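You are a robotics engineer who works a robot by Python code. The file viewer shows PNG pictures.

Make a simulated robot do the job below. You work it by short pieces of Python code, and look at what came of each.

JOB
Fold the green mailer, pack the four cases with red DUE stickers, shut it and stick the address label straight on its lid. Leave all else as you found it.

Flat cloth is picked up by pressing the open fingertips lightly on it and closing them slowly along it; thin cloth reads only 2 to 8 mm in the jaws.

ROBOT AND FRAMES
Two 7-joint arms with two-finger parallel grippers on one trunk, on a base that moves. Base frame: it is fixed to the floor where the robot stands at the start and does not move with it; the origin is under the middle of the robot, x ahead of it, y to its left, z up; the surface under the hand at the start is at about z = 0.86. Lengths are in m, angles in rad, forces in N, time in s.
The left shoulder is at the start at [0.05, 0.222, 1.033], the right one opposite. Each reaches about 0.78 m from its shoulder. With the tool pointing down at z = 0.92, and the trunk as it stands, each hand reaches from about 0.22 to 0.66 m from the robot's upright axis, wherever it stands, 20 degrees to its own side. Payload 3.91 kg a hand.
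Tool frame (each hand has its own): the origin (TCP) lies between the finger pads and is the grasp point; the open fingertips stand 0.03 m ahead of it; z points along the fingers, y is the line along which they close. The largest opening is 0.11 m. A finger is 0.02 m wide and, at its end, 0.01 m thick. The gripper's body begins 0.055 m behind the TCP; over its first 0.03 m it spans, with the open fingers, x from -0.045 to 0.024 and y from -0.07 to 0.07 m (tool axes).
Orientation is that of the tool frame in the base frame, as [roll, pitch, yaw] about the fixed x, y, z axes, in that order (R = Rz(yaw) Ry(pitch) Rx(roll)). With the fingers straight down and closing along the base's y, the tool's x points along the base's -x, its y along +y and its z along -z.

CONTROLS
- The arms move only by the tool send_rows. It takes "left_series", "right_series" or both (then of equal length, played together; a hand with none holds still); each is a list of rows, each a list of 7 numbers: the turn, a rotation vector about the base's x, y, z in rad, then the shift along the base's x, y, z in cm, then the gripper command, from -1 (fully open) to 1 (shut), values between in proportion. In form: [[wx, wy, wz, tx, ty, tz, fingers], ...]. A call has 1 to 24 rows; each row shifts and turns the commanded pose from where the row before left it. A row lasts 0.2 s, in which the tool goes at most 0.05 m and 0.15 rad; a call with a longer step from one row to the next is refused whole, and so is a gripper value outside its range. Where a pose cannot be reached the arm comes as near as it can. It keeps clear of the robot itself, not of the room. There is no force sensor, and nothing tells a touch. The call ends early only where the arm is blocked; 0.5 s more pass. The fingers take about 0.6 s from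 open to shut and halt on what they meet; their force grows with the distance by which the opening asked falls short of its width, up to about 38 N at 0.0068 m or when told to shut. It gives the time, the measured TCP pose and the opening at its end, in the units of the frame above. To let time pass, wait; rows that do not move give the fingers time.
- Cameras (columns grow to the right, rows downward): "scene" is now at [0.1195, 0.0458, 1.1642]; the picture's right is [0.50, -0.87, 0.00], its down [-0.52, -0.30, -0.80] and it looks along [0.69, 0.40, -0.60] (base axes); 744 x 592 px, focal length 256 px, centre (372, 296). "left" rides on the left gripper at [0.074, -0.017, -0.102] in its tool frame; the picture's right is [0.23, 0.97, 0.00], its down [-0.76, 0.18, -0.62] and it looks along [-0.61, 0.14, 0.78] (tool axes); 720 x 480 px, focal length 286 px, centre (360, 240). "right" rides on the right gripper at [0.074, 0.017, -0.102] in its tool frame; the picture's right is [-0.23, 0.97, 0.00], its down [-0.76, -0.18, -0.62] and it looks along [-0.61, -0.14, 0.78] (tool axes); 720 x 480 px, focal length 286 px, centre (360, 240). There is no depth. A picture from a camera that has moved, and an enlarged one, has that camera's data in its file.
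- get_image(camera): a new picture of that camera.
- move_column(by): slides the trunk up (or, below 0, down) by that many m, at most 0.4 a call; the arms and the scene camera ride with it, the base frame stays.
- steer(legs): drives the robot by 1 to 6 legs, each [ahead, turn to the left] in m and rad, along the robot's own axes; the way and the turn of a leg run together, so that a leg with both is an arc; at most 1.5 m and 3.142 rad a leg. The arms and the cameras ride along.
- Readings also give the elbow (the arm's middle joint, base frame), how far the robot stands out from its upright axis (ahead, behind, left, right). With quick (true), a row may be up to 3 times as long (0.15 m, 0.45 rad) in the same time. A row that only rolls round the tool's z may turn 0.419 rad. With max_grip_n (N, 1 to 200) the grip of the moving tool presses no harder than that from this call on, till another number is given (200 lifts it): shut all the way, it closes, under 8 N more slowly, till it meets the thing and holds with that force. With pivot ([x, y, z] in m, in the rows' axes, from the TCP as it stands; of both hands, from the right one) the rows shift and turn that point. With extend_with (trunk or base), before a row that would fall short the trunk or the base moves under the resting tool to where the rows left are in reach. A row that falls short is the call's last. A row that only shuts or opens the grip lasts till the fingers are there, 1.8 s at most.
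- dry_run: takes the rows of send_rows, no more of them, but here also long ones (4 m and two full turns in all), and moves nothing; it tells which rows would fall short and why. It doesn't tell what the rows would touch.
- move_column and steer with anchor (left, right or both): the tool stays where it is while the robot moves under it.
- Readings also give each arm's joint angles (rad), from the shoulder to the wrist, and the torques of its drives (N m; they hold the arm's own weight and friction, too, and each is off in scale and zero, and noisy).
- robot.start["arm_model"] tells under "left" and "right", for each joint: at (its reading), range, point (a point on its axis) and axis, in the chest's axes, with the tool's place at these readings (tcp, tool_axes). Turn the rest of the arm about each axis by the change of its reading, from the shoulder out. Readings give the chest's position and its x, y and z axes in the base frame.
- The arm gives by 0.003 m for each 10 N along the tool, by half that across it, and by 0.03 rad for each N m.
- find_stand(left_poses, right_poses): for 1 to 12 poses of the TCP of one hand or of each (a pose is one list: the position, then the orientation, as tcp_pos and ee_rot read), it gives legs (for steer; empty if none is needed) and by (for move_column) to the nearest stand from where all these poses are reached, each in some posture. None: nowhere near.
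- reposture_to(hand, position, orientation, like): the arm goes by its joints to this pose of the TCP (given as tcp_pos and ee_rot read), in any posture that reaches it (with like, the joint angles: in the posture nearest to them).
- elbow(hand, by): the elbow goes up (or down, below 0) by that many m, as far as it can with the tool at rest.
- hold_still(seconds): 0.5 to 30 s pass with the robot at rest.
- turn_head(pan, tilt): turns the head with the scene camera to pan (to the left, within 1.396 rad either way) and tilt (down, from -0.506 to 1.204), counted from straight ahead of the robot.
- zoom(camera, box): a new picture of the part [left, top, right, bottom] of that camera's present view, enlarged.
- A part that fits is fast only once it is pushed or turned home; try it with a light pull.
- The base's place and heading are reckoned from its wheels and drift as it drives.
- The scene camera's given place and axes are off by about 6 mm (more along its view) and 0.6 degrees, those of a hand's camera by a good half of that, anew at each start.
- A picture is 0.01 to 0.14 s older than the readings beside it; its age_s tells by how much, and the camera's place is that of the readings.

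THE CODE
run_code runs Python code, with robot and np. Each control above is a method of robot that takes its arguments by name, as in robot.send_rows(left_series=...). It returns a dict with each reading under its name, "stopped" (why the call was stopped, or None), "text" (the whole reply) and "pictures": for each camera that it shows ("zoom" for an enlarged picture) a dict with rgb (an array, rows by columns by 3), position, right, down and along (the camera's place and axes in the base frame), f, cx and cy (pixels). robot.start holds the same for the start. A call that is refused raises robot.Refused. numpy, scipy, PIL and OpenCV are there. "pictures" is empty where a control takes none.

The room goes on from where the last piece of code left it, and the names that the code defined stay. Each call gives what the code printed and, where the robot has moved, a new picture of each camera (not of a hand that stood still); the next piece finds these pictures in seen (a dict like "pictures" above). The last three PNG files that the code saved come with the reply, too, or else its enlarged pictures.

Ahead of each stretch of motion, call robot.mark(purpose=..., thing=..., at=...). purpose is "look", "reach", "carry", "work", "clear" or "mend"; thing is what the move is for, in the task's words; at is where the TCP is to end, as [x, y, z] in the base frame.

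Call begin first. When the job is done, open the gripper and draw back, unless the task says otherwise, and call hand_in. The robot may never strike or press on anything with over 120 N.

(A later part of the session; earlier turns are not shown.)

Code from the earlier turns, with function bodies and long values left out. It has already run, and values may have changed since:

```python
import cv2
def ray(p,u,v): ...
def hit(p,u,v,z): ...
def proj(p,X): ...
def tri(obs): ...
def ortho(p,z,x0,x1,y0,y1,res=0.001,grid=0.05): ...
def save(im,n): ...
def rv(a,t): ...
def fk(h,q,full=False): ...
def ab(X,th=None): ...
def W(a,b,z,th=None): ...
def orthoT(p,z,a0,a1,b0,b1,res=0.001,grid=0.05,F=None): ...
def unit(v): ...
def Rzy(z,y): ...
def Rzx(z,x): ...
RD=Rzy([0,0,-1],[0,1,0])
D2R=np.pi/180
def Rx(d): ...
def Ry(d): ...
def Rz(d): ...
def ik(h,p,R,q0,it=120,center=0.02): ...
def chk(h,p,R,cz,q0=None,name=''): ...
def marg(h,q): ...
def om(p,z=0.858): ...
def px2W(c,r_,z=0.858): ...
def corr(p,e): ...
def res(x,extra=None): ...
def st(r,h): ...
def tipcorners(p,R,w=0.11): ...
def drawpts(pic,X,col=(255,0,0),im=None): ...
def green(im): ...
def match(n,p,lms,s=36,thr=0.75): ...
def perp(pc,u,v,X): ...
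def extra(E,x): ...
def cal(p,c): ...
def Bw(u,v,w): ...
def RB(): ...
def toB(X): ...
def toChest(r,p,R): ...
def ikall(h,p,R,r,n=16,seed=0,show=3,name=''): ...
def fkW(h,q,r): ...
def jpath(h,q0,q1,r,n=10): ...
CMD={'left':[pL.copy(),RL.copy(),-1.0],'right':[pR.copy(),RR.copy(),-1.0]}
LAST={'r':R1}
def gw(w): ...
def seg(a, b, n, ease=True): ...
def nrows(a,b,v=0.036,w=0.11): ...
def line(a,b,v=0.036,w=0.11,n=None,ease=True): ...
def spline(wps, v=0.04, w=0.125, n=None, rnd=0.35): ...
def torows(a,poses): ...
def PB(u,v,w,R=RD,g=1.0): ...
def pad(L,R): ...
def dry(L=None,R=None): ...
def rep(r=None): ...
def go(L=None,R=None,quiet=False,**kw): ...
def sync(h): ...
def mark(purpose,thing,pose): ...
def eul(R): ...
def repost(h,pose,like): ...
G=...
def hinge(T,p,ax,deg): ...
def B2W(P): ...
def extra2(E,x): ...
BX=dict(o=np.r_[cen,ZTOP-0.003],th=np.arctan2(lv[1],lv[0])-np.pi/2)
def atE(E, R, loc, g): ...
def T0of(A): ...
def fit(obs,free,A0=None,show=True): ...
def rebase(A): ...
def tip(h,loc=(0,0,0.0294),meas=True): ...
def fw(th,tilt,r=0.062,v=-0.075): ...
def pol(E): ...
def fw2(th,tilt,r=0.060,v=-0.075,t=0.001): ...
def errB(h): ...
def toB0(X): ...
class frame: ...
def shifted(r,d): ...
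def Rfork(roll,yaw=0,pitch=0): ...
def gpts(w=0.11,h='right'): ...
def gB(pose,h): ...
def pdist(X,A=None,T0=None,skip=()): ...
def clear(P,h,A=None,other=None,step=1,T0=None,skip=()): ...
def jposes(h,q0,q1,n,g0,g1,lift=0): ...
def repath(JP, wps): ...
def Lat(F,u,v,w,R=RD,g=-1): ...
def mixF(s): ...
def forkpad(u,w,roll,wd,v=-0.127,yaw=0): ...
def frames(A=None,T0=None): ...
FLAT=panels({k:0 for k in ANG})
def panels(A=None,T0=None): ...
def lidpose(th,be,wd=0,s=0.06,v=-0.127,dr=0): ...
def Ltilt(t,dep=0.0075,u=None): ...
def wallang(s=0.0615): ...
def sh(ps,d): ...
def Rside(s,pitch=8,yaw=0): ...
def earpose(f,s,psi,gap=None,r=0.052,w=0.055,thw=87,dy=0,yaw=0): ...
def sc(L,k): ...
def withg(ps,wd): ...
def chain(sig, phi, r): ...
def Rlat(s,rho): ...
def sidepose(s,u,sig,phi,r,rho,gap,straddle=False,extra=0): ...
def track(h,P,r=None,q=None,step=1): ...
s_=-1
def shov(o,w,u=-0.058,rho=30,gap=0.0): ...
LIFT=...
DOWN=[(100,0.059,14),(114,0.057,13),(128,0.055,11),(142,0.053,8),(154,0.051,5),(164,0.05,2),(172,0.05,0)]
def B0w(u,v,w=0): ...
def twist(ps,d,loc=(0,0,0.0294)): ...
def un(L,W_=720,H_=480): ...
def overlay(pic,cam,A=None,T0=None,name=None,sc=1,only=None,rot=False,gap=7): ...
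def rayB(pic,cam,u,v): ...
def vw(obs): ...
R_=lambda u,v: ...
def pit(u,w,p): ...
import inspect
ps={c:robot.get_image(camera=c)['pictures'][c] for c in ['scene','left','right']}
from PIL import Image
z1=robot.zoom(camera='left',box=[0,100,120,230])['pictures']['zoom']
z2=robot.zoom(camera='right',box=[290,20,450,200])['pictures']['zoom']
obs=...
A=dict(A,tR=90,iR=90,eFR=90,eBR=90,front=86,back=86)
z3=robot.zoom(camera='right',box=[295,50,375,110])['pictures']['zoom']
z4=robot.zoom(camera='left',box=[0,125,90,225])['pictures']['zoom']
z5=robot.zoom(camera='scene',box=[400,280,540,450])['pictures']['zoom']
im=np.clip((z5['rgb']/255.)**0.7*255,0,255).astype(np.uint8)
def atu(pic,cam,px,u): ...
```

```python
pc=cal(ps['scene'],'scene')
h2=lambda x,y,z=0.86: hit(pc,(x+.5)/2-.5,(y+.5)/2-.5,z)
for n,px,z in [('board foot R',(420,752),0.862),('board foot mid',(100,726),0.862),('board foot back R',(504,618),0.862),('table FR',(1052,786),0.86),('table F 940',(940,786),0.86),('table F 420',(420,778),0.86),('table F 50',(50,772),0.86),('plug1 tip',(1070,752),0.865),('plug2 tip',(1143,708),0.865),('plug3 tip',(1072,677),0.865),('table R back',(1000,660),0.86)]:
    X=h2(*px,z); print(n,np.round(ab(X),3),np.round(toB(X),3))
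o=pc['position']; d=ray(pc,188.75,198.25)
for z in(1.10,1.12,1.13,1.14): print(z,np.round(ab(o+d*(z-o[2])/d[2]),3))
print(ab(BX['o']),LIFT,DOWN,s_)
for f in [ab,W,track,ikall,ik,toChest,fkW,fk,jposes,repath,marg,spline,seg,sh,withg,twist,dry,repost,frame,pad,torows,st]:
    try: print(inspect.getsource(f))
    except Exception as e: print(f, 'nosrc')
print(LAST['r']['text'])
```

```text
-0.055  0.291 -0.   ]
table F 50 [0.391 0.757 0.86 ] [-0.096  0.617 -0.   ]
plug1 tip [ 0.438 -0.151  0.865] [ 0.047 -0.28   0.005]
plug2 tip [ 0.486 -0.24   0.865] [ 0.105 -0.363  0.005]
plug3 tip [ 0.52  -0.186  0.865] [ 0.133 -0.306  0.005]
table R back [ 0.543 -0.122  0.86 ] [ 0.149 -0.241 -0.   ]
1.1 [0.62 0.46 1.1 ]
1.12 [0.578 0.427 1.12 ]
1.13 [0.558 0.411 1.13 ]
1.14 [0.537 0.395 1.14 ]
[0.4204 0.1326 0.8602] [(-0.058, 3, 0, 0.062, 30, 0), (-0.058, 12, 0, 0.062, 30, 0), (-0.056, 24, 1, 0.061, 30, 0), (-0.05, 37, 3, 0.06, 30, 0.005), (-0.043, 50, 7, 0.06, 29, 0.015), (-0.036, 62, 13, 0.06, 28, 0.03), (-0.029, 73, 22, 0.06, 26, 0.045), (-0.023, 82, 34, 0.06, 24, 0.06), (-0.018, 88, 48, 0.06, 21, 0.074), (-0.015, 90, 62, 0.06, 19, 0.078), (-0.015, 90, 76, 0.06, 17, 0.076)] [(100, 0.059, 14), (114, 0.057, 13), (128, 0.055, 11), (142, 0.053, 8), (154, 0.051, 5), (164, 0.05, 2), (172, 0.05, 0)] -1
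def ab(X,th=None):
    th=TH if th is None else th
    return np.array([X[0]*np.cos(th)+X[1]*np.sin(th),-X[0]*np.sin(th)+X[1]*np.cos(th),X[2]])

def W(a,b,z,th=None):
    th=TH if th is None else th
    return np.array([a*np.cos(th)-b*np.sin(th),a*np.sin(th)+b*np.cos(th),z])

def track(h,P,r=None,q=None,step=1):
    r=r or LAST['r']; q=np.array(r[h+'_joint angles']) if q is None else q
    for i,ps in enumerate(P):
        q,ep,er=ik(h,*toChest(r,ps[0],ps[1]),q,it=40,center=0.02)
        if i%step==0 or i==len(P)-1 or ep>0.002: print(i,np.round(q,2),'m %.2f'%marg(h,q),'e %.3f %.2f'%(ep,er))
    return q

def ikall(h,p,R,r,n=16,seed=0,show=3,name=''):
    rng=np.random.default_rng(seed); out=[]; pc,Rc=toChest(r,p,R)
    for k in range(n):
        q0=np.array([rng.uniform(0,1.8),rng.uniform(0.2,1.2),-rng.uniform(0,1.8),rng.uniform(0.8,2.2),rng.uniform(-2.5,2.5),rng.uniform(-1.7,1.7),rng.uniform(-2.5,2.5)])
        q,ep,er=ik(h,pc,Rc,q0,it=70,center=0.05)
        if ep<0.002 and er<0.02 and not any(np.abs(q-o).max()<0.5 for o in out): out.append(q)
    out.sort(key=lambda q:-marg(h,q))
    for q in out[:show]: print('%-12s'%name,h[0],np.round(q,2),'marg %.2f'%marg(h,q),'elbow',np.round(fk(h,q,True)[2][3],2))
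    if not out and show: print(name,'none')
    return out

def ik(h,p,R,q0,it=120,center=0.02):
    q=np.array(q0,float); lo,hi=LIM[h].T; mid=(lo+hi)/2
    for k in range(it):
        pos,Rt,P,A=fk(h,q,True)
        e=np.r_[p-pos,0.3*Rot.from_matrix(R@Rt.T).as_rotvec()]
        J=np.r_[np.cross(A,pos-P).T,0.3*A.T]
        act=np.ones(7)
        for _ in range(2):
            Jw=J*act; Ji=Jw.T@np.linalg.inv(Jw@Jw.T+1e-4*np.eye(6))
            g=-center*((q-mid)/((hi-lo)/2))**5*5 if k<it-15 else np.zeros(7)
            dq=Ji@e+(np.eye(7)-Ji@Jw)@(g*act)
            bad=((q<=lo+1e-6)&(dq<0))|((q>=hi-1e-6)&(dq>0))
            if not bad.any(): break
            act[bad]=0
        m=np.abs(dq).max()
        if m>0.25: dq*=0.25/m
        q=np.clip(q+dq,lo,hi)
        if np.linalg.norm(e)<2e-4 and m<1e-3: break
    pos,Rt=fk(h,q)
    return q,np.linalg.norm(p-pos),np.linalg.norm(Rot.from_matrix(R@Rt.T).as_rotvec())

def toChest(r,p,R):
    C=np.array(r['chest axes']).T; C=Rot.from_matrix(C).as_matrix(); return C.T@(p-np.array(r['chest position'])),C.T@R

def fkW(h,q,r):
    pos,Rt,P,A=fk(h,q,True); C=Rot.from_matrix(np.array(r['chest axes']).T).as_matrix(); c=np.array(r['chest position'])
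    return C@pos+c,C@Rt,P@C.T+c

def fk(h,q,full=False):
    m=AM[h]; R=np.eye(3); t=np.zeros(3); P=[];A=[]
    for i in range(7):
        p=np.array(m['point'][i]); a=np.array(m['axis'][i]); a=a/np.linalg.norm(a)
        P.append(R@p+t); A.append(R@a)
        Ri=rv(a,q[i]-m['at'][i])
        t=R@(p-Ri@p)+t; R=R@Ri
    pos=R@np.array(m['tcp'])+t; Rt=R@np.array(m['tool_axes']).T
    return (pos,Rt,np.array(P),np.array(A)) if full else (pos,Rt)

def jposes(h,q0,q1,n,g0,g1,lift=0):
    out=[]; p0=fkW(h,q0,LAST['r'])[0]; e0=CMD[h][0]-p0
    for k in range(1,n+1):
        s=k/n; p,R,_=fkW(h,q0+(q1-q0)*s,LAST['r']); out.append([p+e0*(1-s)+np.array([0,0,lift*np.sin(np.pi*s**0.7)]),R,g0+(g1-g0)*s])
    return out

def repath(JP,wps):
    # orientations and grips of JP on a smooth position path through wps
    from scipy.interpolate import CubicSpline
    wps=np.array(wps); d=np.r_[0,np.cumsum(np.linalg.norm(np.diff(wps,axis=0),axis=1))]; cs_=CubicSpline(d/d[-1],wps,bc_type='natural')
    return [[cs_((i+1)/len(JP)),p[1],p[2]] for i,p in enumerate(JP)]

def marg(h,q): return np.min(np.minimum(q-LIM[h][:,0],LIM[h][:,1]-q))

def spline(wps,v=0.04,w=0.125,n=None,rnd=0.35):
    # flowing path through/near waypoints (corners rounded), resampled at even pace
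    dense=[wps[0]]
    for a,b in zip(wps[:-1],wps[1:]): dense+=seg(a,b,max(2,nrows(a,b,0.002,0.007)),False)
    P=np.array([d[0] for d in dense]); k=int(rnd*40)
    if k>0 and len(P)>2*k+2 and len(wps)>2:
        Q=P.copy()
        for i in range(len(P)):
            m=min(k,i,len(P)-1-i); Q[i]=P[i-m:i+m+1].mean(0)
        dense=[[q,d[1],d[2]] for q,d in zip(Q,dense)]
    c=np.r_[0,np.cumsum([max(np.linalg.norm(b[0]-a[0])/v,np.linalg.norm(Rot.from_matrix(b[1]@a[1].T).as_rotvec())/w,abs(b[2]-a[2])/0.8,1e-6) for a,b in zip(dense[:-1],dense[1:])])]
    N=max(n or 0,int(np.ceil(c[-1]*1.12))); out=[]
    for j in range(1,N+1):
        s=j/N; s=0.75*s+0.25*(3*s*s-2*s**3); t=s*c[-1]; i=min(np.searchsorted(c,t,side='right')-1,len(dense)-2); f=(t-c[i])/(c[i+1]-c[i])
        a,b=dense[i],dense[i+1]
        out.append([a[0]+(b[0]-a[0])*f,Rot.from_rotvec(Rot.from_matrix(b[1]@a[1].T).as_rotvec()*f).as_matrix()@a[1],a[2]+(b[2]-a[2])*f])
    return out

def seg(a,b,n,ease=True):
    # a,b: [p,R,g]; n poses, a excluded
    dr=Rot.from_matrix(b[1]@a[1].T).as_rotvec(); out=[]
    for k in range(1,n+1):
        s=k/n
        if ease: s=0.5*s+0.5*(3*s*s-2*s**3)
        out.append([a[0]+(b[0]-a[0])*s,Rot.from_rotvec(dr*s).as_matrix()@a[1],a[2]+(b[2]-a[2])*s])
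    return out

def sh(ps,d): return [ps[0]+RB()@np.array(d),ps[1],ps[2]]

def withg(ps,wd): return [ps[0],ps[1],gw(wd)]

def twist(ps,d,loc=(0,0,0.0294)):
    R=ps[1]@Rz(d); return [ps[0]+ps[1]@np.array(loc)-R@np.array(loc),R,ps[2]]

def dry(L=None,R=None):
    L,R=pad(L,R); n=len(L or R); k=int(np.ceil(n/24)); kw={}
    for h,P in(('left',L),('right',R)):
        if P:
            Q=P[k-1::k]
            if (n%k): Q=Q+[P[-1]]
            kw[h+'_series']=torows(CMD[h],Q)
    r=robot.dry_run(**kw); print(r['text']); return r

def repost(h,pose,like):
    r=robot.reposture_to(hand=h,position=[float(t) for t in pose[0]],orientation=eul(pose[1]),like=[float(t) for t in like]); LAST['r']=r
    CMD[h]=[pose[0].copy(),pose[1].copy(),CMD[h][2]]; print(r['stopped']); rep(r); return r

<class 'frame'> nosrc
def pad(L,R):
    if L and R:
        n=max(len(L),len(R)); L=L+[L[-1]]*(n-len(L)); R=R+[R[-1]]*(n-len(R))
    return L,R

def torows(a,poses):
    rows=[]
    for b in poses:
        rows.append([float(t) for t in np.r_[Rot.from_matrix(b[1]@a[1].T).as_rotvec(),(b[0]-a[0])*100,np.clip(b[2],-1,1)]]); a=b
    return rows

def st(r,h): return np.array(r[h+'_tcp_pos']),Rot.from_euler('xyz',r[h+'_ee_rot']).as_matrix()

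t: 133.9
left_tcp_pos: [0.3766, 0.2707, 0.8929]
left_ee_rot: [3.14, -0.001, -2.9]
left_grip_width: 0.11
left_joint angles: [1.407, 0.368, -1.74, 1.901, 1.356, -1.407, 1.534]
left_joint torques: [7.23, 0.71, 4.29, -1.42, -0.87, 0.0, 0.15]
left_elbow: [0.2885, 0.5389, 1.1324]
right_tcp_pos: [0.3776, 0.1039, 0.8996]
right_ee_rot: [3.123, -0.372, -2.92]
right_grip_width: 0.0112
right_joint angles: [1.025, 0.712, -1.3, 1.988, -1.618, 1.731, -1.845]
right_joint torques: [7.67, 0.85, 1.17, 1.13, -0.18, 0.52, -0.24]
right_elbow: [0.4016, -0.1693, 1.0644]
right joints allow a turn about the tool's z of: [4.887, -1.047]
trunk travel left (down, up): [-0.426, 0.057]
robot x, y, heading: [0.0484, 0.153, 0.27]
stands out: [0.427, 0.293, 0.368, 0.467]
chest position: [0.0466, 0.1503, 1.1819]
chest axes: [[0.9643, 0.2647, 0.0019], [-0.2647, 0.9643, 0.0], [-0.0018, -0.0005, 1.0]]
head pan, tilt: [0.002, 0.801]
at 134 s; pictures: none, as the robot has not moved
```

```python
for n,px,z in [('board foot R',(420,752),0.862),('board foot mid',(100,726),0.862),('board foot back R',(504,618),0.862),('table FR',(1052,786),0.86),('table F 940',(940,786),0.86),('table F 420',(420,778),0.86)]:
    X=h2(*px,z); print(n,np.round(ab(X),3),np.round(toB(X),3))
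def boardpts():
    P=[]
    for b in np.arange(0.43,0.86,0.01):
        a0=0.425+(b-0.43)*0.06
        for s in np.linspace(0,1,32): P.append(W(a0+0.16*s,b,0.86+0.265*s))
    for s in np.linspace(0,1,20):
        for a in np.arange(0.425+0.16*s,0.63-0.04*s,0.01): P.append(W(a,0.43,0.86+0.265*s))
    return np.array(P)
from scipy.spatial import cKDTree
BP=cKDTree(boardpts())
def armpts(h,q,r=None):
    p,R,P=fkW(h,q,r or LAST['r']); return np.r_[np.linspace(P[3],P[5],10),np.linspace(P[1],P[3],8)]
def bcheck(h,P,q=None,r=None,show=True):
    r=r or LAST['r']; q=np.array(r[h+'_joint angles']) if q is None else np.array(q); out=[]
    for ps_ in P:
        q,ep,er=ik(h,*toChest(r,ps_[0],ps_[1]),q,it=40,center=0.02)
        X=gpts(0.055*(1-ps_[2]),h)@ps_[1].T+ps_[0]
        out.append((BP.query(X)[0].min(),BP.query(armpts(h,q,r))[0].min()-0.05,marg(h,q),ep))
    out=np.array(out)
    if show: print('hand-board %.3f arm-board %.3f marg %.2f maxerr %.4f'%(out[:,0].min(),out[:,1].min(),out[:,2].min(),out[:,3].max()),np.round(q,2))
    return out,q
BXs=dict(o=BX['o'].copy(),th=BX['th'])
for ac,bc,hd in [(0.45,0.02,15),(0.46,0.03,25),(0.46,0.035,30),(0.465,0.04,38)]:
    BX['o']=W(ac,bc,0.8602); BX['th']=hd*D2R; print('---',ac,bc,hd, 'robot in B',np.round(toB(np.array([0.048,0.153,0.86])),3))
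    for f in(1,-1):
        for yaw in (0,):
            P=[earpose(f,1,p,yaw=yaw) for p in(0,20,45,70,90,110,130,150,173)]
            qs=ikall('left',P[0][0],P[0][1],LAST['r'],n=10,show=0)
            for q in qs[:3]: print('ear',f,np.round(q,2),end=' '); bcheck('left',P,q)
BX.update(BXs)
```

```text
board foot R [0.42  0.438 0.862] [-0.033  0.303  0.002]
board foot mid [0.435 0.751 0.862] [-0.051  0.616  0.002]
board foot back R [0.581 0.419 0.862] [0.13  0.302 0.002]
table FR [ 0.408 -0.125  0.86 ] [ 0.015 -0.258 -0.   ]
table F 940 [ 0.404 -0.028  0.86 ] [ 0.001 -0.161 -0.   ]
table F 420 [0.396 0.428 0.86 ] [-0.055  0.291 -0.   ]
--- 0.45 0.02 15 robot in B [-0.364  0.127 -0.   ]
ear 1 [ 1.15  0.68 -1.7   1.23 -0.03  0.96 -2.05] hand-board 0.004 arm-board -0.048 marg 0.92 maxerr 0.0000 [ 0.74  0.52 -1.13  1.45 -0.77  0.76 -1.59]
ear 1 [ 0.63  0.51 -0.71  1.23 -0.95  1.19 -1.57] hand-board 0.004 arm-board -0.046 marg 0.82 maxerr 0.0000 [ 0.58  0.42 -0.84  1.45 -1.08  0.91 -1.44]
ear -1 [ 0.08  1.09 -0.86  2.17 -0.73  0.62 -1.82] hand-board 0.057 arm-board 0.059 marg 0.34 maxerr 0.0000 [ 0.38  0.73 -1.09  2.03 -1.14  0.49 -1.37]
ear -1 [-0.34  0.63 -0.23  2.17 -1.27  1.09 -1.43] hand-board 0.057 arm-board 0.059 marg 0.34 maxerr 0.0000 [ 0.11  0.57 -0.74  2.03 -1.42  0.76 -1.23]
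ear -1 [ 1.37  1.06 -2.37  2.17 -2.61 -0.55  0.21] hand-board 0.057 arm-board 0.059 marg 0.20 maxerr 0.0000 [ 1.26  0.71 -2.13  2.03 -2.22 -0.38  0.02]
--- 0.46 0.03 25 robot in B [-0.349  0.181 -0.   ]
ear 1 [ 0.92  0.88 -1.43  1.51 -0.18  0.73 -1.99] hand-board 0.003 arm-board -0.048 marg 0.77 maxerr 0.0000 [ 0.64  0.63 -1.09  1.64 -0.83  0.54 -1.53]
ear 1 [ 0.39  0.61 -0.53  1.51 -1.03  1.02 -1.47] hand-board 0.003 arm-board -0.048 marg 0.77 maxerr 0.0000 [ 0.41  0.48 -0.72  1.64 -1.24  0.76 -1.31]
ear -1 [-0.19  1.06 -0.75  2.3  -0.86  0.39 -1.81] hand-board 0.100 arm-board 0.100 marg 0.21 maxerr 0.0000 [ 0.43  0.79 -1.26  2.13 -1.39  0.17 -1.13]
ear -1 [ 0.96  1.16 -2.05  2.3  -2.35 -0.37 -0.18] hand-board 0.100 arm-board 0.100 marg 0.21 maxerr 0.0000 [ 0.83  0.81 -1.71  2.13 -1.83 -0.13 -0.55]
ear -1 [-0.57  0.48 -0.14  2.3  -1.47  1.01 -1.41] hand-board 0.100 arm-board 0.100 marg 0.21 maxerr 0.0000 [ 0.03  0.6  -0.79  2.13 -1.64  0.53 -1.07]
--- 0.46 0.035 30 robot in B [-0.333  0.206 -0.   ]
ear 1 [ 0.77  0.97 -1.3   1.66 -0.22  0.62 -1.98] hand-board 0.003 arm-board -0.039 marg 0.66 maxerr 0.0000 [ 0.58  0.69 -1.08  1.74 -0.88  0.42 -1.48]
ear 1 [ 0.21  0.6  -0.37  1.66 -1.16  0.98 -1.39] hand-board 0.003 arm-board -0.039 marg 0.66 maxerr 0.0000 [ 0.29  0.48 -0.63  1.74 -1.38  0.72 -1.22]
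ear -1 [-0.33  1.02 -0.71  2.36 -0.98  0.28 -1.79] hand-board 0.127 arm-board 0.124 marg 0.15 maxerr 0.0000 [ 0.7   0.8  -1.63  2.18 -1.12 -0.17 -1.33]
ear -1 [ 0.62  1.18 -1.78  2.36 -2.12 -0.29 -0.51] hand-board 0.127 arm-board 0.121 marg 0.15 maxerr 0.0000 [ 0.15  0.7  -1.02  2.18 -1.9   0.27 -0.77]
ear -1 [-0.68  0.49 -0.19  2.36 -1.52  0.86 -1.44] hand-board 0.127 arm-board 0.124 marg 0.15 maxerr 0.0000 [-0.04  0.58 -0.79  2.18 -1.84  0.46 -0.94]
--- 0.465 0.04 38 robot in B [-0.308  0.247 -0.   ]
ear 1 [ 0.02  0.66 -0.29  1.85  1.94 -0.8   1.8 ] hand-board 0.012 arm-board 0.003 marg 0.52 maxerr 0.0000 [ 0.1   0.4  -0.47  1.88  1.51 -0.71  2.06]
ear 1 [ 0.26  0.95 -0.74  1.85 -0.67  0.52 -1.68] hand-board 0.012 arm-board 0.003 marg 0.52 maxerr 0.0000 [ 0.49  0.75 -1.06  1.88 -1.05  0.22 -1.33]
ear 1 [ 1.28  1.06 -2.06  1.85 -2.39 -0.55  0.32] hand-board 0.012 arm-board 0.003 marg 0.47 maxerr 0.0000 [ 1.04  0.81 -1.76  1.88 -1.97 -0.27 -0.15]
ear -1 [-0.42  0.94 -0.79  2.41  1.8  -0.07  1.56] hand-board 0.163 arm-board 0.143 marg 0.10 maxerr 0.0000 [ 0.67  0.75 -1.68  2.22  2.22  0.41  1.57]
ear -1 [-0.06  1.07 -1.2   2.41 -1.65 -0.17 -1.19] hand-board 0.163 arm-board 0.146 marg 0.10 maxerr 0.0000 [ 0.6   0.75 -1.61  2.22 -0.86 -0.37 -1.67]
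ear -1 [-0.38  0.96 -0.85  2.41 -1.11  0.04 -1.8 ] hand-board 0.163 arm-board 0.147 marg 0.10 maxerr 0.0000 [ 0.57  0.75 -1.58  2.22 -0.83 -0.35 -1.7 ]
at 134 s; pictures: none, as the robot has not moved
```

```python
def earsweep(f,s,psi,gam=30,r=0.054,w=0.045,thw=85,pitch=10,back=0):
    # shut fingers; x inward from the wall, y inward along v
    uw=G['d']+(w-0.0015)/np.tan(thw*D2R); p_=psi*D2R; g_=gam*D2R
    e=np.array([np.sin(p_),-np.cos(p_)]); n=np.array([-np.cos(p_),-np.sin(p_)])
    t=np.array([-np.sin(g_),np.cos(g_)]); m=np.array([np.cos(g_),np.sin(g_)])
    if psi<gam: C=0.075*e+0.0015*n+0.021*t-0.009*m
    else: C=r*e+0.0015*n-0.009*m*np.interp(psi-gam,[75,105],[1,-1])
    C=C+back*n
    return atE([f*(uw-C[0]),s*(G['ev']-C[1]),w],Rside(s,pitch,f*gam),(0,0,0.0294),1.0)
TGT=dict(o=W(0.452,0.03,0.8602),th=22*D2R)
BX.update(TGT); print('robot in B',np.round(toB(np.array([0.048,0.153,0.86])),3))
for gam in(25,35,42):
    P=[earsweep(1,1,p,gam) for p in(-20,0,20,45,70,90,110,130,150,170)]
    for q in ikall('left',P[0][0],P[0][1],LAST['r'],n=14,show=0)[:4]: print('back',gam,np.round(q,2),end=' '); bcheck('left',P,q)
P=[earpose(-1,1,p) for p in(-20,0,20,45,70,90,110,130,150,173)]
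for q in ikall('left',P[0][0],P[0][1],LAST['r'],n=14,show=0)[:4]: print('front',np.round(q,2),end=' '); bcheck('left',P,q)
s_=1
P=[shov(0.08,-0.012),shov(0.06,-0.012)]+[sidepose(1,*x) for x in LIFT]
for q in ikall('left',P[0][0],P[0][1],LAST['r'],n=14,show=0)[:5]: print('side',np.round(q,2),end=' '); bcheck('left',P,q)
Pr=[PB(-0.03,-0.12,0.04,Ry(27)@RD),PB(0.0,-0.045,0.025)]
track('right',Pr)
BX.update(BXs)
```

```text
robot in B [-0.35   0.161 -0.   ]
back 25 [ 0.23  0.73 -0.63  1.81  1.89 -0.42  1.93] hand-board 0.006 arm-board -0.003 marg 0.43 maxerr 0.0000 [-0.07  0.1  -0.37  1.94  1.05 -0.76  2.19]
back 25 [ 0.38  0.85 -0.87  1.81 -0.91  0.28 -1.43] hand-board 0.006 arm-board -0.003 marg 0.43 maxerr 0.0000 [ 0.76  0.71 -1.49  1.94 -0.77 -0.26 -1.49]
back 25 [ 1.1   0.96 -1.81  1.81 -2.05 -0.34  0.01] hand-board 0.006 arm-board -0.003 marg 0.43 maxerr 0.0000 [ 0.78  0.71 -1.51  1.94 -0.8  -0.27 -1.46]
back 25 [ 1.38  0.88 -2.18  1.81  1.38  0.52  3.  ] hand-board 0.006 arm-board -0.003 marg 0.00 maxerr 0.0000 [ 0.86  0.71 -1.61  1.94  2.24  0.32  1.84]
back 35 [ 0.49  0.92 -1.1   1.92  2.01  0.08  2.  ] hand-board 0.036 arm-board 0.028 marg 0.35 maxerr 0.0000 [ 0.79  0.66 -1.59  2.    2.41  0.57  1.62]
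back 35 [ 0.46  0.91 -1.06  1.92 -0.97 -0.06 -1.32] hand-board 0.036 arm-board 0.028 marg 0.35 maxerr 0.0000 [ 0.64  0.65 -1.43  2.   -0.65 -0.49 -1.7 ]
back 35 [ 0.19  0.76 -0.69  1.92 -1.81  0.19 -0.64] hand-board 0.036 arm-board 0.028 marg 0.35 maxerr 0.0000 [-0.16  0.03 -0.41  2.   -2.37  0.63 -0.78]
back 42 [ 0.63  0.94 -1.32  1.97  2.21  0.34  1.87] hand-board 0.054 arm-board 0.050 marg 0.31 maxerr 0.0000 [ 0.65  0.6  -1.48  2.02  2.46  0.7   1.47]
back 42 [ 0.55  0.93 -1.22  1.97 -0.87 -0.3  -1.38] hand-board 0.054 arm-board 0.050 marg 0.31 maxerr 0.0000 [ 0.58  0.59 -1.4   2.02 -0.66 -0.66 -1.75]
back 42 [-0.07  0.38 -0.29  1.98 -2.1   0.49 -0.69] hand-board 0.054 arm-board 0.050 marg 0.28 maxerr 0.0000 [-0.26 -0.13 -0.38  2.02 -2.53  0.6  -0.81]
back 42 [-0.13  0.09 -0.07  1.97  1.06 -0.76  2.19] hand-board 0.054 arm-board 0.050 marg 0.25 maxerr 0.0000 [-0.27 -0.15 -0.36  2.02  0.63 -0.62  2.29]
front [-0.44  0.91 -0.45  2.31  2.   -0.62  1.53] hand-board 0.090 arm-board 0.090 marg 0.20 maxerr 0.0000 [-0.02  0.55 -0.69  2.12  1.55 -0.67  2.  ]
front [-0.2   1.09 -0.76  2.31 -0.82  0.43 -1.87] hand-board 0.090 arm-board 0.090 marg 0.20 maxerr 0.0000 [ 0.35  0.78 -1.15  2.12 -1.3   0.3  -1.25]
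front [ 1.03  1.17 -2.15  2.31 -2.43 -0.39 -0.13] hand-board 0.090 arm-board 0.090 marg 0.20 maxerr 0.0000 [ 0.99  0.8  -1.89  2.12 -1.99 -0.22 -0.33]
front [-0.59  0.55 -0.16  2.31 -1.41  0.99 -1.45] hand-board 0.090 arm-board 0.090 marg 0.20 maxerr 0.0000 [ 0.07  0.63 -0.81  2.12 -1.53  0.56 -1.14]
side [ 0.96  1.02 -1.54  2.33  1.07 -0.92  1.42] hand-board 0.082 arm-board 0.120 marg 0.05 maxerr 0.0000 [ 1.4   0.44 -1.5   2.06  1.39 -1.34  1.72]
side [ 0.83  1.02 -1.4   2.33 -2.07  0.98 -1.76] hand-board 0.082 arm-board 0.127 marg 0.05 maxerr 0.0000 [ 1.5   0.45 -1.6   2.06 -1.7   1.25 -1.4 ]
0 [ 1.29  0.88 -1.58  1.76 -1.46  1.73 -2.36] m 0.28 e 0.000 0.00
1 [ 1.33  0.81 -1.67  2.02 -1.84  1.4  -2.02] m 0.49 e 0.000 0.00
at 134 s; pictures: none, as the robot has not moved
```

```python
pR,RR=st(LAST['r'],'right'); locR=toB(pR); RlocR=RB().T@RR
def boxpath(loc,Rloc,g,F0,F1,n):
    out=[]
    for k in range(1,n+1):
        s=k/n; s=0.4*s+0.6*(3*s*s-2*s**3); o=F0['o']+(F1['o']-F0['o'])*s; Rb=Rz((F0['th']+(F1['th']-F0['th'])*s)/D2R)
        out.append([o+Rb@loc,Rb@Rloc,g])
    return out
F0=dict(o=BX['o'].copy(),th=BX['th'])
rel=[pR+np.array([0,0,-0.0005]),RR,1.0]
Rp=seg(CMD['right'],rel,2)+[rel]*3+boxpath(locR+[0,0,-0.0005],RlocR,1.0,F0,TGT,8)
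up=sh(CMD['left'],(0,0,0.085))
BX.update(TGT); lw=PB(-0.015,0.155,0.135,Rlat(1,30),1.0); BX.update(F0)
Lp=[CMD['left']]*1+spline([CMD['left'],up,lw],n=12)
for i,(l,r_) in enumerate(zip(*pad(Lp,Rp))):
    k=max(0,i-4); s=k/8; s=0.4*s+0.6*(3*s*s-2*s**3); BX.update(o=F0['o']+(TGT['o']-F0['o'])*s,th=F0['th']+(TGT['th']-F0['th'])*s)
    X=gB(l,'left'); print(i,np.round(toB(l[0]),3),pdist(X,skip=('base',)),'board %.3f'%BP.query(B2W(X))[0].min())
BX.update(F0)
dry(Lp,Rp)
```

```text
0 [0.006 0.045 0.025] (0.014, 'sL', array([ 0.008,  0.11 , -0.004])) board 0.177
1 [0.006 0.045 0.042] (0.017, 'sL', array([0.008, 0.11 , 0.013])) board 0.178
2 [0.006 0.045 0.061] (0.032, 'sL', array([0.008, 0.11 , 0.032])) board 0.180
3 [0.006 0.045 0.082] (0.037, 'lid', array([0.054, 0.029, 0.137])) board 0.183
4 [0.005 0.046 0.104] (0.041, 'lid', array([0.053, 0.029, 0.159])) board 0.187
5 [0.002 0.053 0.113] (0.046, 'lid', array([0.048, 0.041, 0.17 ])) board 0.189
6 [-0.003  0.065  0.117] (0.053, 'lid', array([0.042, 0.056, 0.175])) board 0.185
7 [-0.008  0.081  0.12 ] (0.058, 'lid', array([0.037, 0.075, 0.179])) board 0.183
8 [-0.012  0.098  0.124] (0.063, 'lid', array([0.033, 0.095, 0.183])) board 0.180
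9 [-0.014  0.116  0.127] (0.065, 'front', array([-0.025,  0.131,  0.09 ])) board 0.176
10 [-0.015  0.132  0.13 ] (0.066, 'fL', array([0.029, 0.176, 0.172])) board 0.173
11 [-0.015  0.146  0.133] (0.067, 'fL', array([0.03 , 0.191, 0.172])) board 0.170
12 [-0.015  0.155  0.135] (0.067, 'fL', array([0.03 , 0.163, 0.194])) board 0.167
every row is in reach
at 134 s; pictures: scene
```

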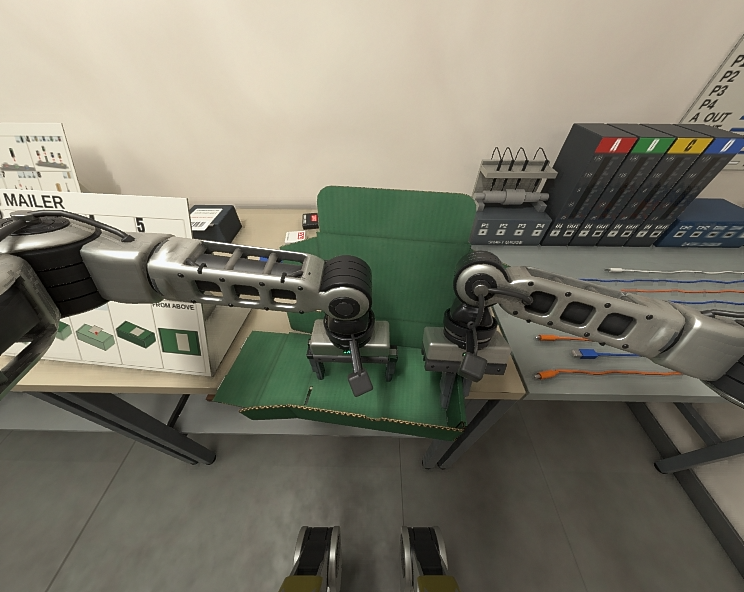

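```python
mark('carry','green mailer',Rp[-1])
go(Lp,Rp,max_grip_n=18)
BX.update(o=TGT['o'].copy(),th=TGT['th']); rep()
z1=robot.zoom(camera='left',box=[200,0,520,240])['pictures']['zoom']
```

```text
l B [-0.0101  0.0463  0.1359] err mm [ 1.1 -1.2  0.9] rot [0.    0.003 0.004] w 0.0704 q [ 1.38  0.76 -1.45  2.24  1.44 -1.12  1.59] tq [8.19, 0.44, 9.49, 1.27, 0.26, 0.56, -0.03]
r B [ 0.0581 -0.2193  0.0408] err mm [0.4 1.6 1.9] rot [ 0.005 -0.012  0.008] w 0.0089 q [ 1.09  0.88 -1.3   1.79 -1.65  1.8  -2.45] tq [10.42, 1.75, 3.96, 0.82, 0.06, 0.36, 0.02]
l B [-0.0142  0.1535  0.1359] err mm [ 0.8 -1.5  0.9] rot [0.001 0.003 0.004] w 0.0704 q [ 1.38  0.76 -1.45  2.24  1.44 -1.12  1.59] tq [8.19, 0.44, 9.49, 1.27, 0.26, 0.56, -0.03]
r B [-0.0152 -0.1207  0.0408] err mm [0.8 1.4 1.9] rot [ 0.002 -0.013  0.008] w 0.0089 q [ 1.09  0.88 -1.3   1.79 -1.65  1.8  -2.45] tq [10.42, 1.75, 3.96, 0.82, 0.06, 0.36, 0.02]
at 137 s; pictures: scene, right, left, 230_zoom.png
```

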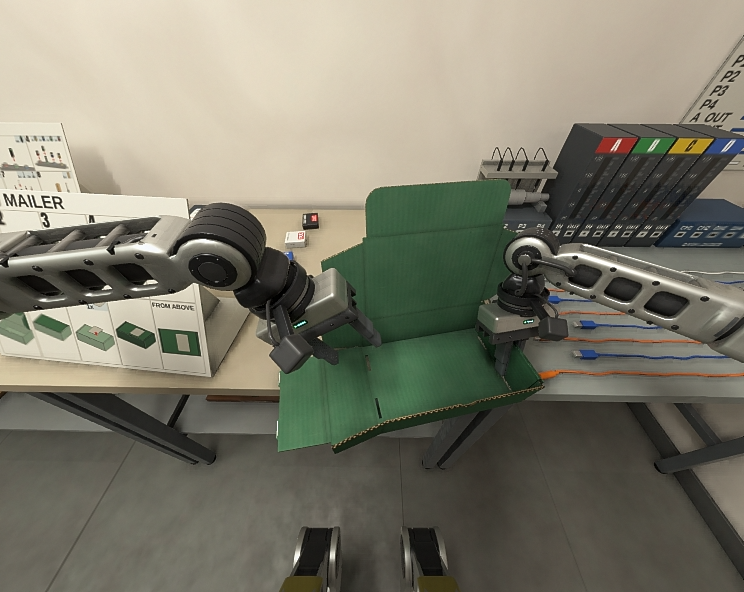

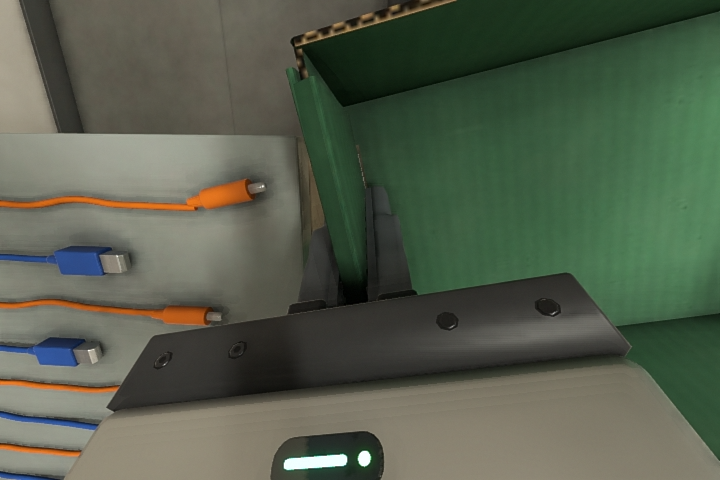

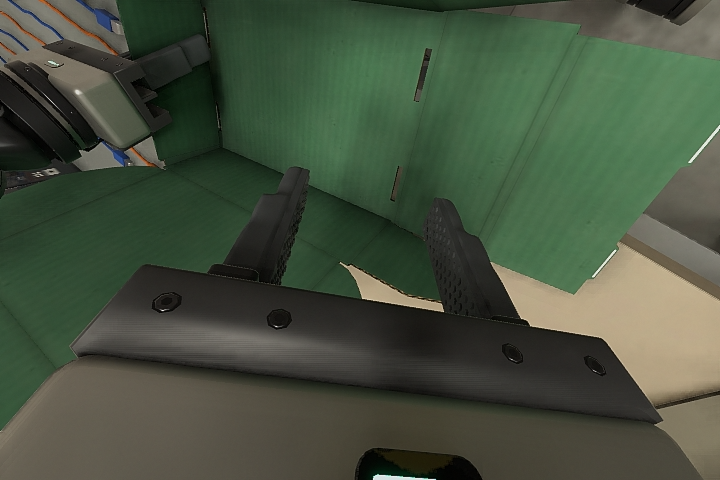

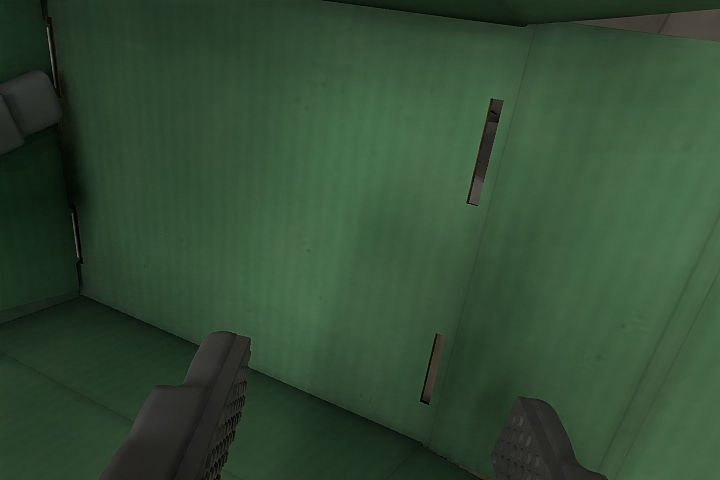

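```python
obs=[(z1,'left',[('base',(-0.058,0.1145),(491,99)),('base',(-0.058,0.1195),(504,100)),('base',(-0.026,0.1145),(467,204)),('base',(-0.026,0.1195),(479,206)),
 ('base',(0.026,0.1145),(436,333)),('base',(0.026,0.1195),(445,335)),('base',(0.058,0.1145),(420,402)),('base',(0.058,0.1195),(429,405)),('base',(-0.058,-0.1145),(54,18)),('base',(0.058,-0.1145),(83,263))]),
 (seen['right'],'right',[('base',(-0.058,-0.1145),(360,145))])]
A=fit(obs,['du','dv','yaw']); A2=fit(obs,['du','dv','yaw','dw','pitch','roll'])
rebase(A); rep(); print(ab(BX['o']),BX['th']/D2R)
z2=robot.zoom(camera='left',box=[60,0,260,180])['pictures']['zoom']
im=np.clip((z2['rgb']/255.)**0.6*280,0,255).astype(np.uint8); save(cv2.resize(im,None,fx=2,fy=2),'/tmp/z2.png')
overlay(seen['scene'],'scene',name='/tmp/o1.png',sc=2)
```

```text
{'du': -10.6, 'dv': -0.9, 'yaw': 5.1} res mm [1.8 2.3 0.4 0.2 0.2 0.9 1.9 1.6 1.6 1.  1.2]
{'du': -11.4, 'dv': 0.5, 'yaw': 5.3, 'dw': 2.3, 'pitch': 0.4, 'roll': 1.4} res mm [0.2 0.7 1.1 0.6 0.5 1.1 0.7 0.2 0.2 0.6 0.8]
l B [0.01   0.1542 0.1359] err mm [ 0.6 -1.5  0.9] rot [0.001 0.003 0.004] w 0.0704 q [ 1.38  0.76 -1.45  2.24  1.44 -1.12  1.59] tq [8.19, 0.44, 9.49, 1.27, 0.26, 0.56, -0.03]
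r B [-0.0153 -0.1189  0.0408] err mm [1.  1.4 1.9] rot [ 0.001 -0.013  0.008] w 0.0089 q [ 1.09  0.88 -1.3   1.79 -1.65  1.8  -2.45] tq [10.42, 1.75, 3.96, 0.82, 0.06, 0.36, 0.02]
[0.4417 0.0275 0.8602] 27.081722865080557
at 139 s; pictures: z2.png, o1.png
```

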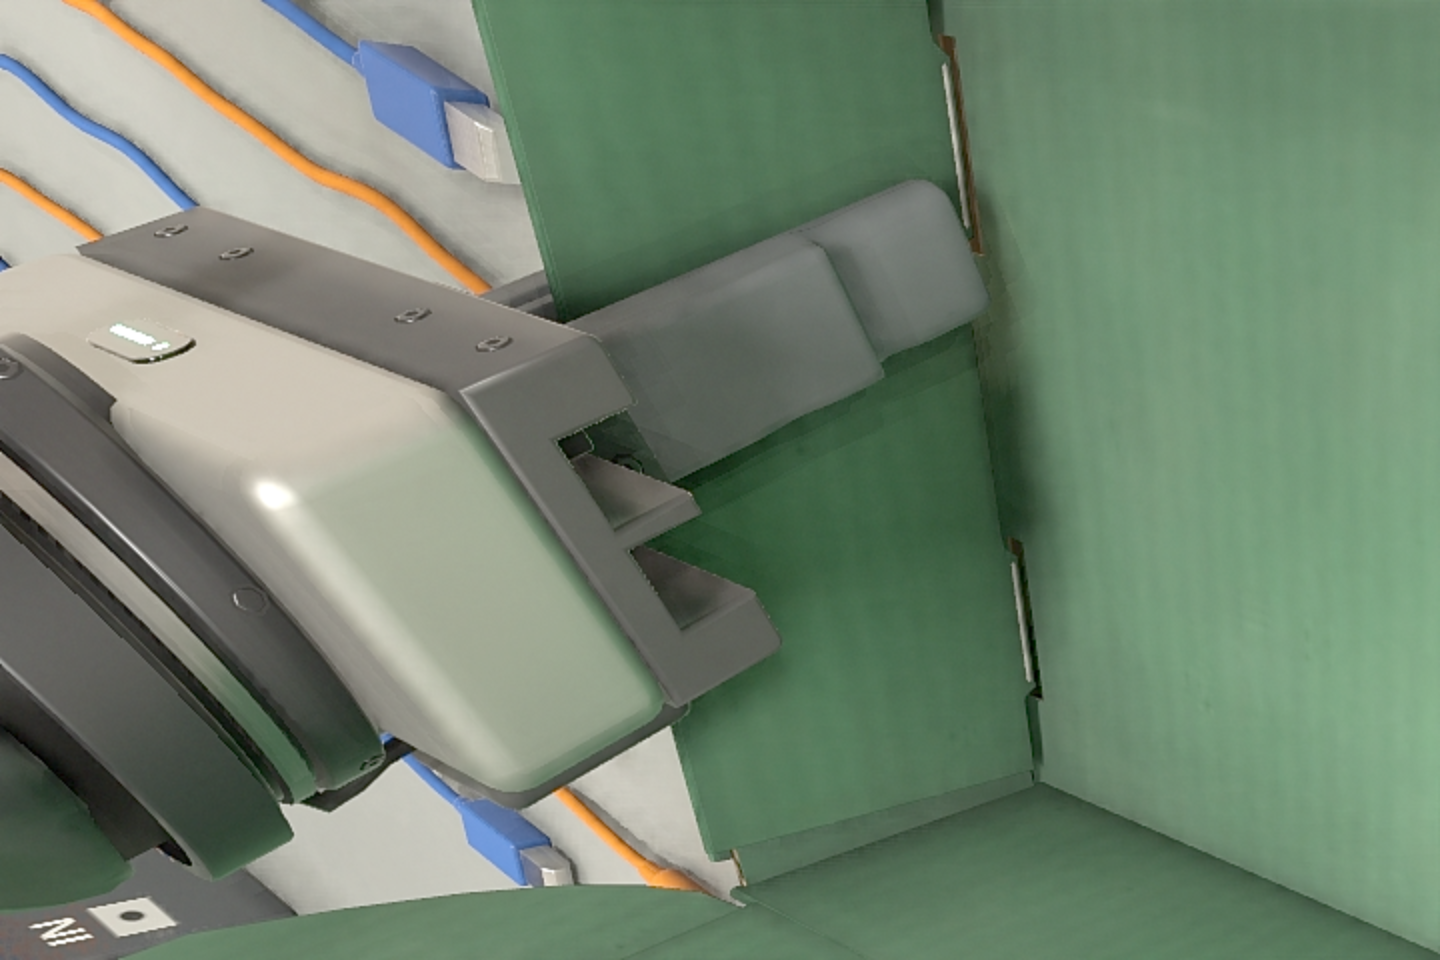

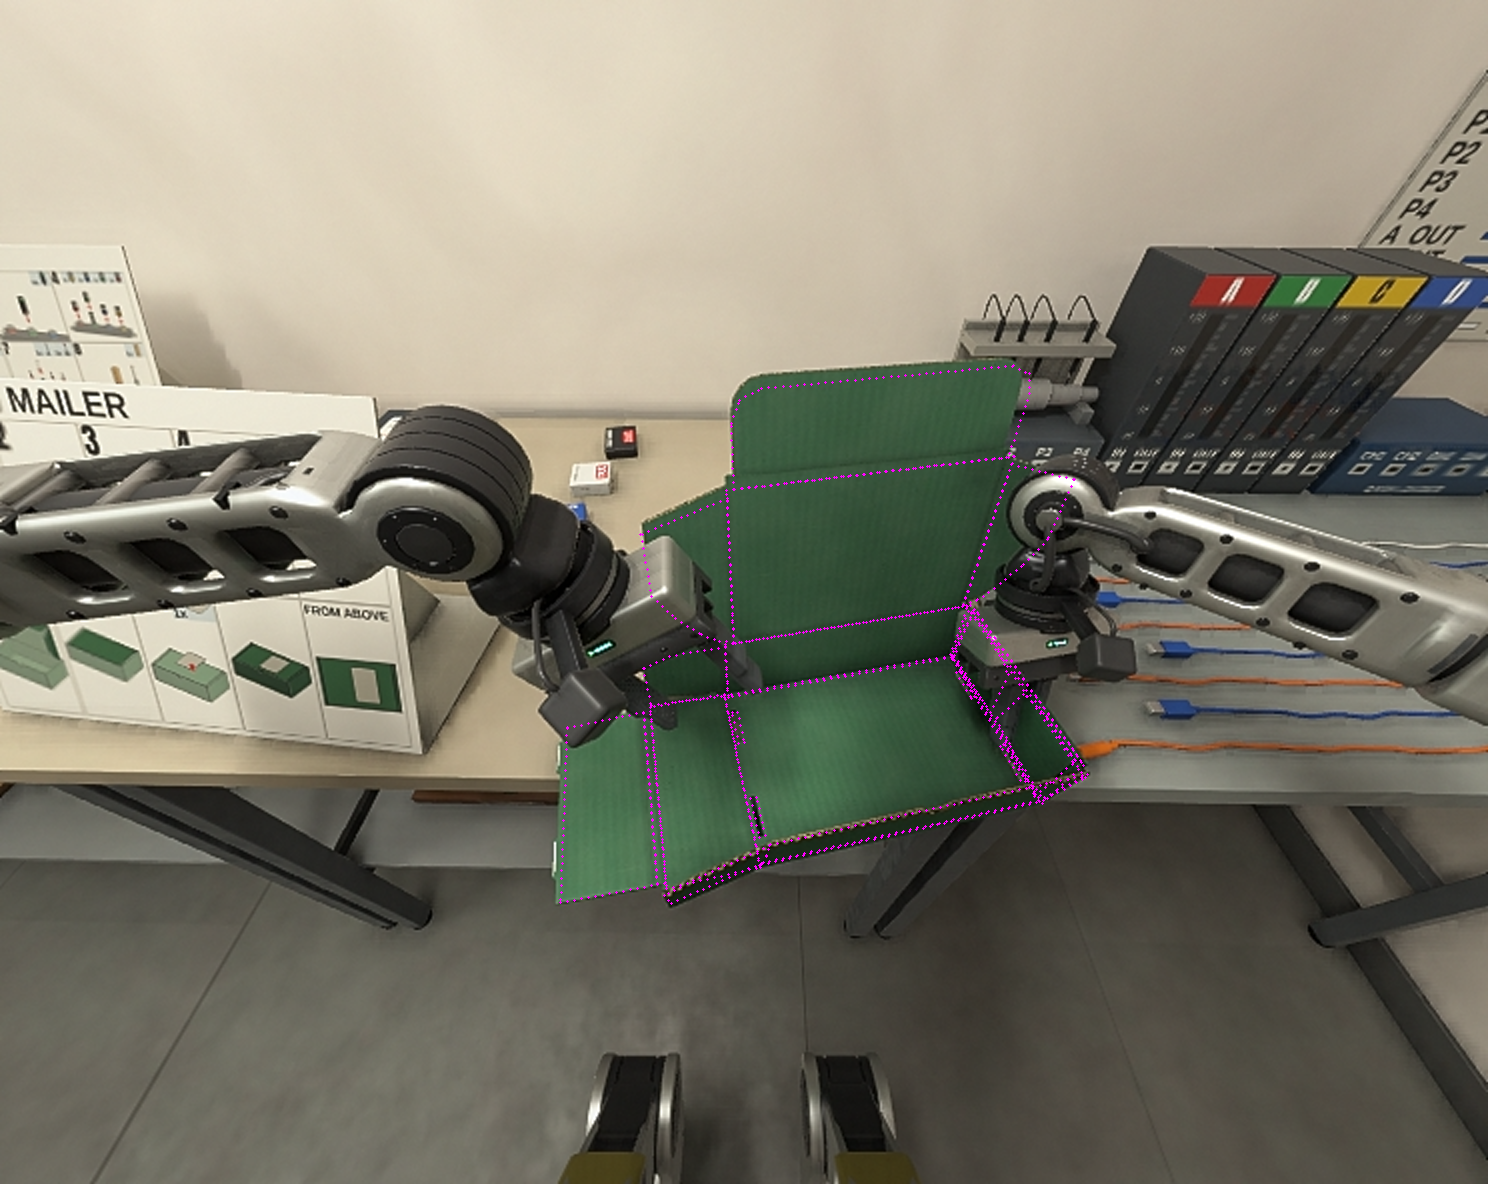

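```python
def atv(pic,cam,px,v):
    o,d=rayB(pic,cam,*px); return o+d*(v-o[1])/d[1]
pR,RR=st(LAST['r'],'right')
def toTool(XB): return (B2W(XB)-pR)@RR
hf=lambda x,y:((x+.5)/2-.5,(y+.5)/2-.5)
for n,px,vs in [('rail back low',(780,645),[-0.049]),('rail front low',(600,335),[-0.049]),('rail back up',(678,706),[-0.049]),('bulge low',(690,706),[-0.06,-0.08,-0.1,-0.12]),('bulge up',(520,806),[-0.06,-0.08,-0.1]),('strip top back',(712,858),[-0.1165]),('strip top',(672,730),[-0.117]),('strip top front',(475,0),[-0.117]),('tip corner',(990,298),[-0.105])]:
    for v in vs:
        X=atv(z2,'left',hf(*px),v); print(n,np.round(X,4),np.round(toTool(X),4))
z3=robot.zoom(camera='left',box=[110,100,190,170])['pictures']['zoom']
im=np.clip((z3['rgb']/255.)**0.6*280,0,255).astype(np.uint8); save(cv2.resize(im,None,fx=1.5,fy=1.5),'/tmp/z2.png')
```

```text
rail back low [ 0.0189 -0.049   0.0933] [-0.0143  0.0707 -0.0601]
rail front low [-0.0212 -0.049   0.1073] [ 0.0282  0.0711 -0.0591]
rail back up [ 0.0253 -0.049   0.1098] [-0.0145  0.0709 -0.0778]
bulge low [ 0.0294 -0.06    0.1026] [-0.0208  0.0598 -0.0727]
bulge low [ 0.0364 -0.08    0.0925] [-0.0307  0.0396 -0.066 ]
bulge low [ 0.0435 -0.1     0.0823] [-0.0406  0.0193 -0.0592]
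bulge low [ 0.0505 -0.12    0.0722] [-0.0505 -0.0009 -0.0525]
bulge up [ 0.0393 -0.06    0.1289] [-0.0208  0.0602 -0.1007]
bulge up [ 0.0471 -0.08    0.1208] [-0.0307  0.04   -0.0962]
bulge up [ 0.0549 -0.1     0.1127] [-0.0406  0.0198 -0.0917]
strip top back [ 0.078  -0.1165  0.0772] [-0.0745  0.0026 -0.0668]
strip top [ 0.0531 -0.117   0.0779] [-0.051   0.0022 -0.0588]
strip top front [-0.0525 -0.117   0.0778] [ 0.0479  0.0027 -0.0215]
tip corner [-0.0194 -0.105   0.0077] [-0.0079  0.0133  0.0326]
at 140 s; pictures: z2.png
```

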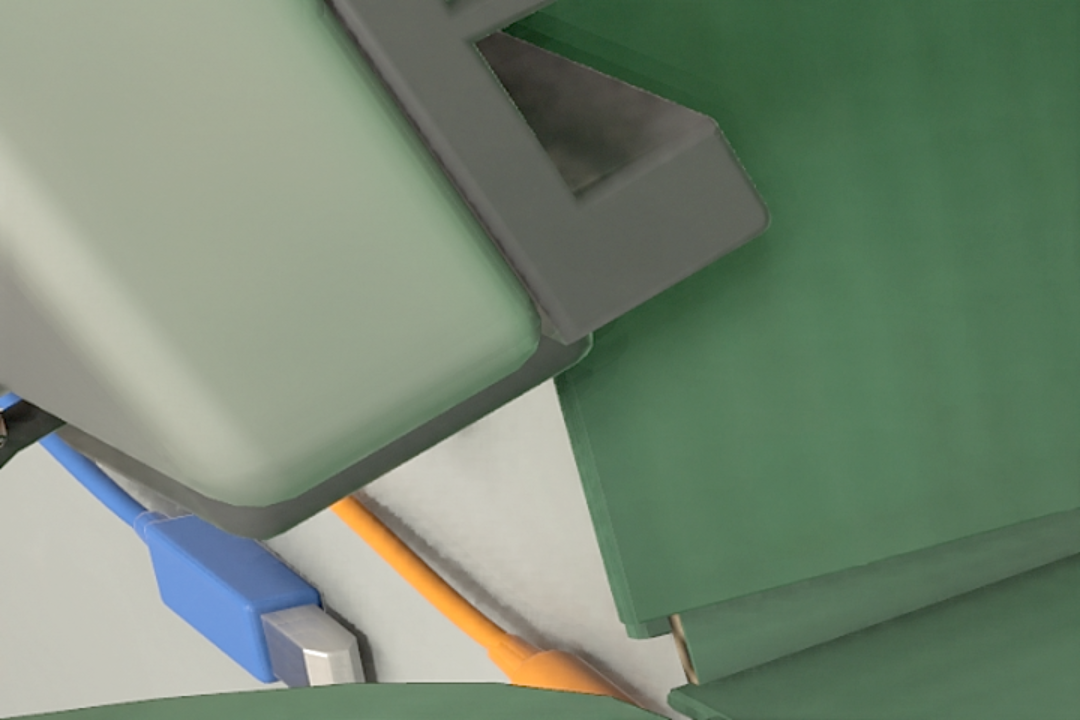

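```python
tgt=PB(-0.0160,-0.1200,0.0245,Ry(25.5)@RD,1.0)
mark('work','right inner wall of the mailer',tgt)
go(None,line(CMD['right'],tgt,n=5)+[tgt]*2,max_grip_n=9)
z2=robot.zoom(camera='left',box=[60,0,260,180])['pictures']['zoom']
im=np.clip((z2['rgb']/255.)**0.6*280,0,255).astype(np.uint8); save(cv2.resize(im,None,fx=2,fy=2),'/tmp/z2.png')
print(LAST['r']['text'])
```

```text
l B [0.0082 0.1557 0.1375] err mm [-1.2 -0.   2.5] rot [0.002 0.001 0.001] w 0.0001 q [ 1.39  0.76 -1.46  2.24  1.44 -1.12  1.59] tq [8.09, 0.44, 9.73, 1.33, 0.24, 0.44, -0.01]
r B [-0.0141 -0.1179  0.037 ] err mm [ 1.9  2.1 12.5] rot [ 0.001 -0.066  0.005] w 0.0091 q [ 1.15  0.86 -1.39  1.76 -1.62  1.78 -2.45] tq [2.57, -0.73, -0.88, -2.39, -0.73, -1.83, -0.16]
t: 141.6
left_tcp_pos: [0.3595, 0.2722, 0.9977]
left_ee_rot: [-2.62, -0.001, -2.757]
left_grip_width: 0.0001
left_joint angles: [1.388, 0.757, -1.464, 2.241, 1.445, -1.117, 1.593]
left_joint torques: [8.09, 0.44, 9.73, 1.33, 0.24, 0.44, -0.01]
left_elbow: [0.2033, 0.621, 1.1449]
right_tcp_pos: [0.4642, 0.0185, 0.8972]
right_ee_rot: [3.141, -0.379, -2.664]
right_grip_width: 0.0091
right_joint angles: [1.152, 0.864, -1.389, 1.763, -1.62, 1.782, -2.449]
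right_joint torques: [2.57, -0.73, -0.88, -2.39, -0.73, -1.83, -0.16]
right_elbow: [0.395, -0.2048, 1.1024]
right joints allow a turn about the tool's z of: [5.411, -0.524]
trunk travel left (down, up): [-0.426, 0.057]
robot x, y, heading: [0.0484, 0.153, 0.27]
stands out: [0.492, 0.293, 0.474, 0.502]
chest position: [0.0438, 0.1514, 1.1835]
chest axes: [[0.9643, 0.2647, 0.0033], [-0.2647, 0.9643, -0.0008], [-0.0034, -0.0001, 1.0]]
head pan, tilt: [0.002, 0.801]
at 142 s; pictures: scene, left, z2.png
```

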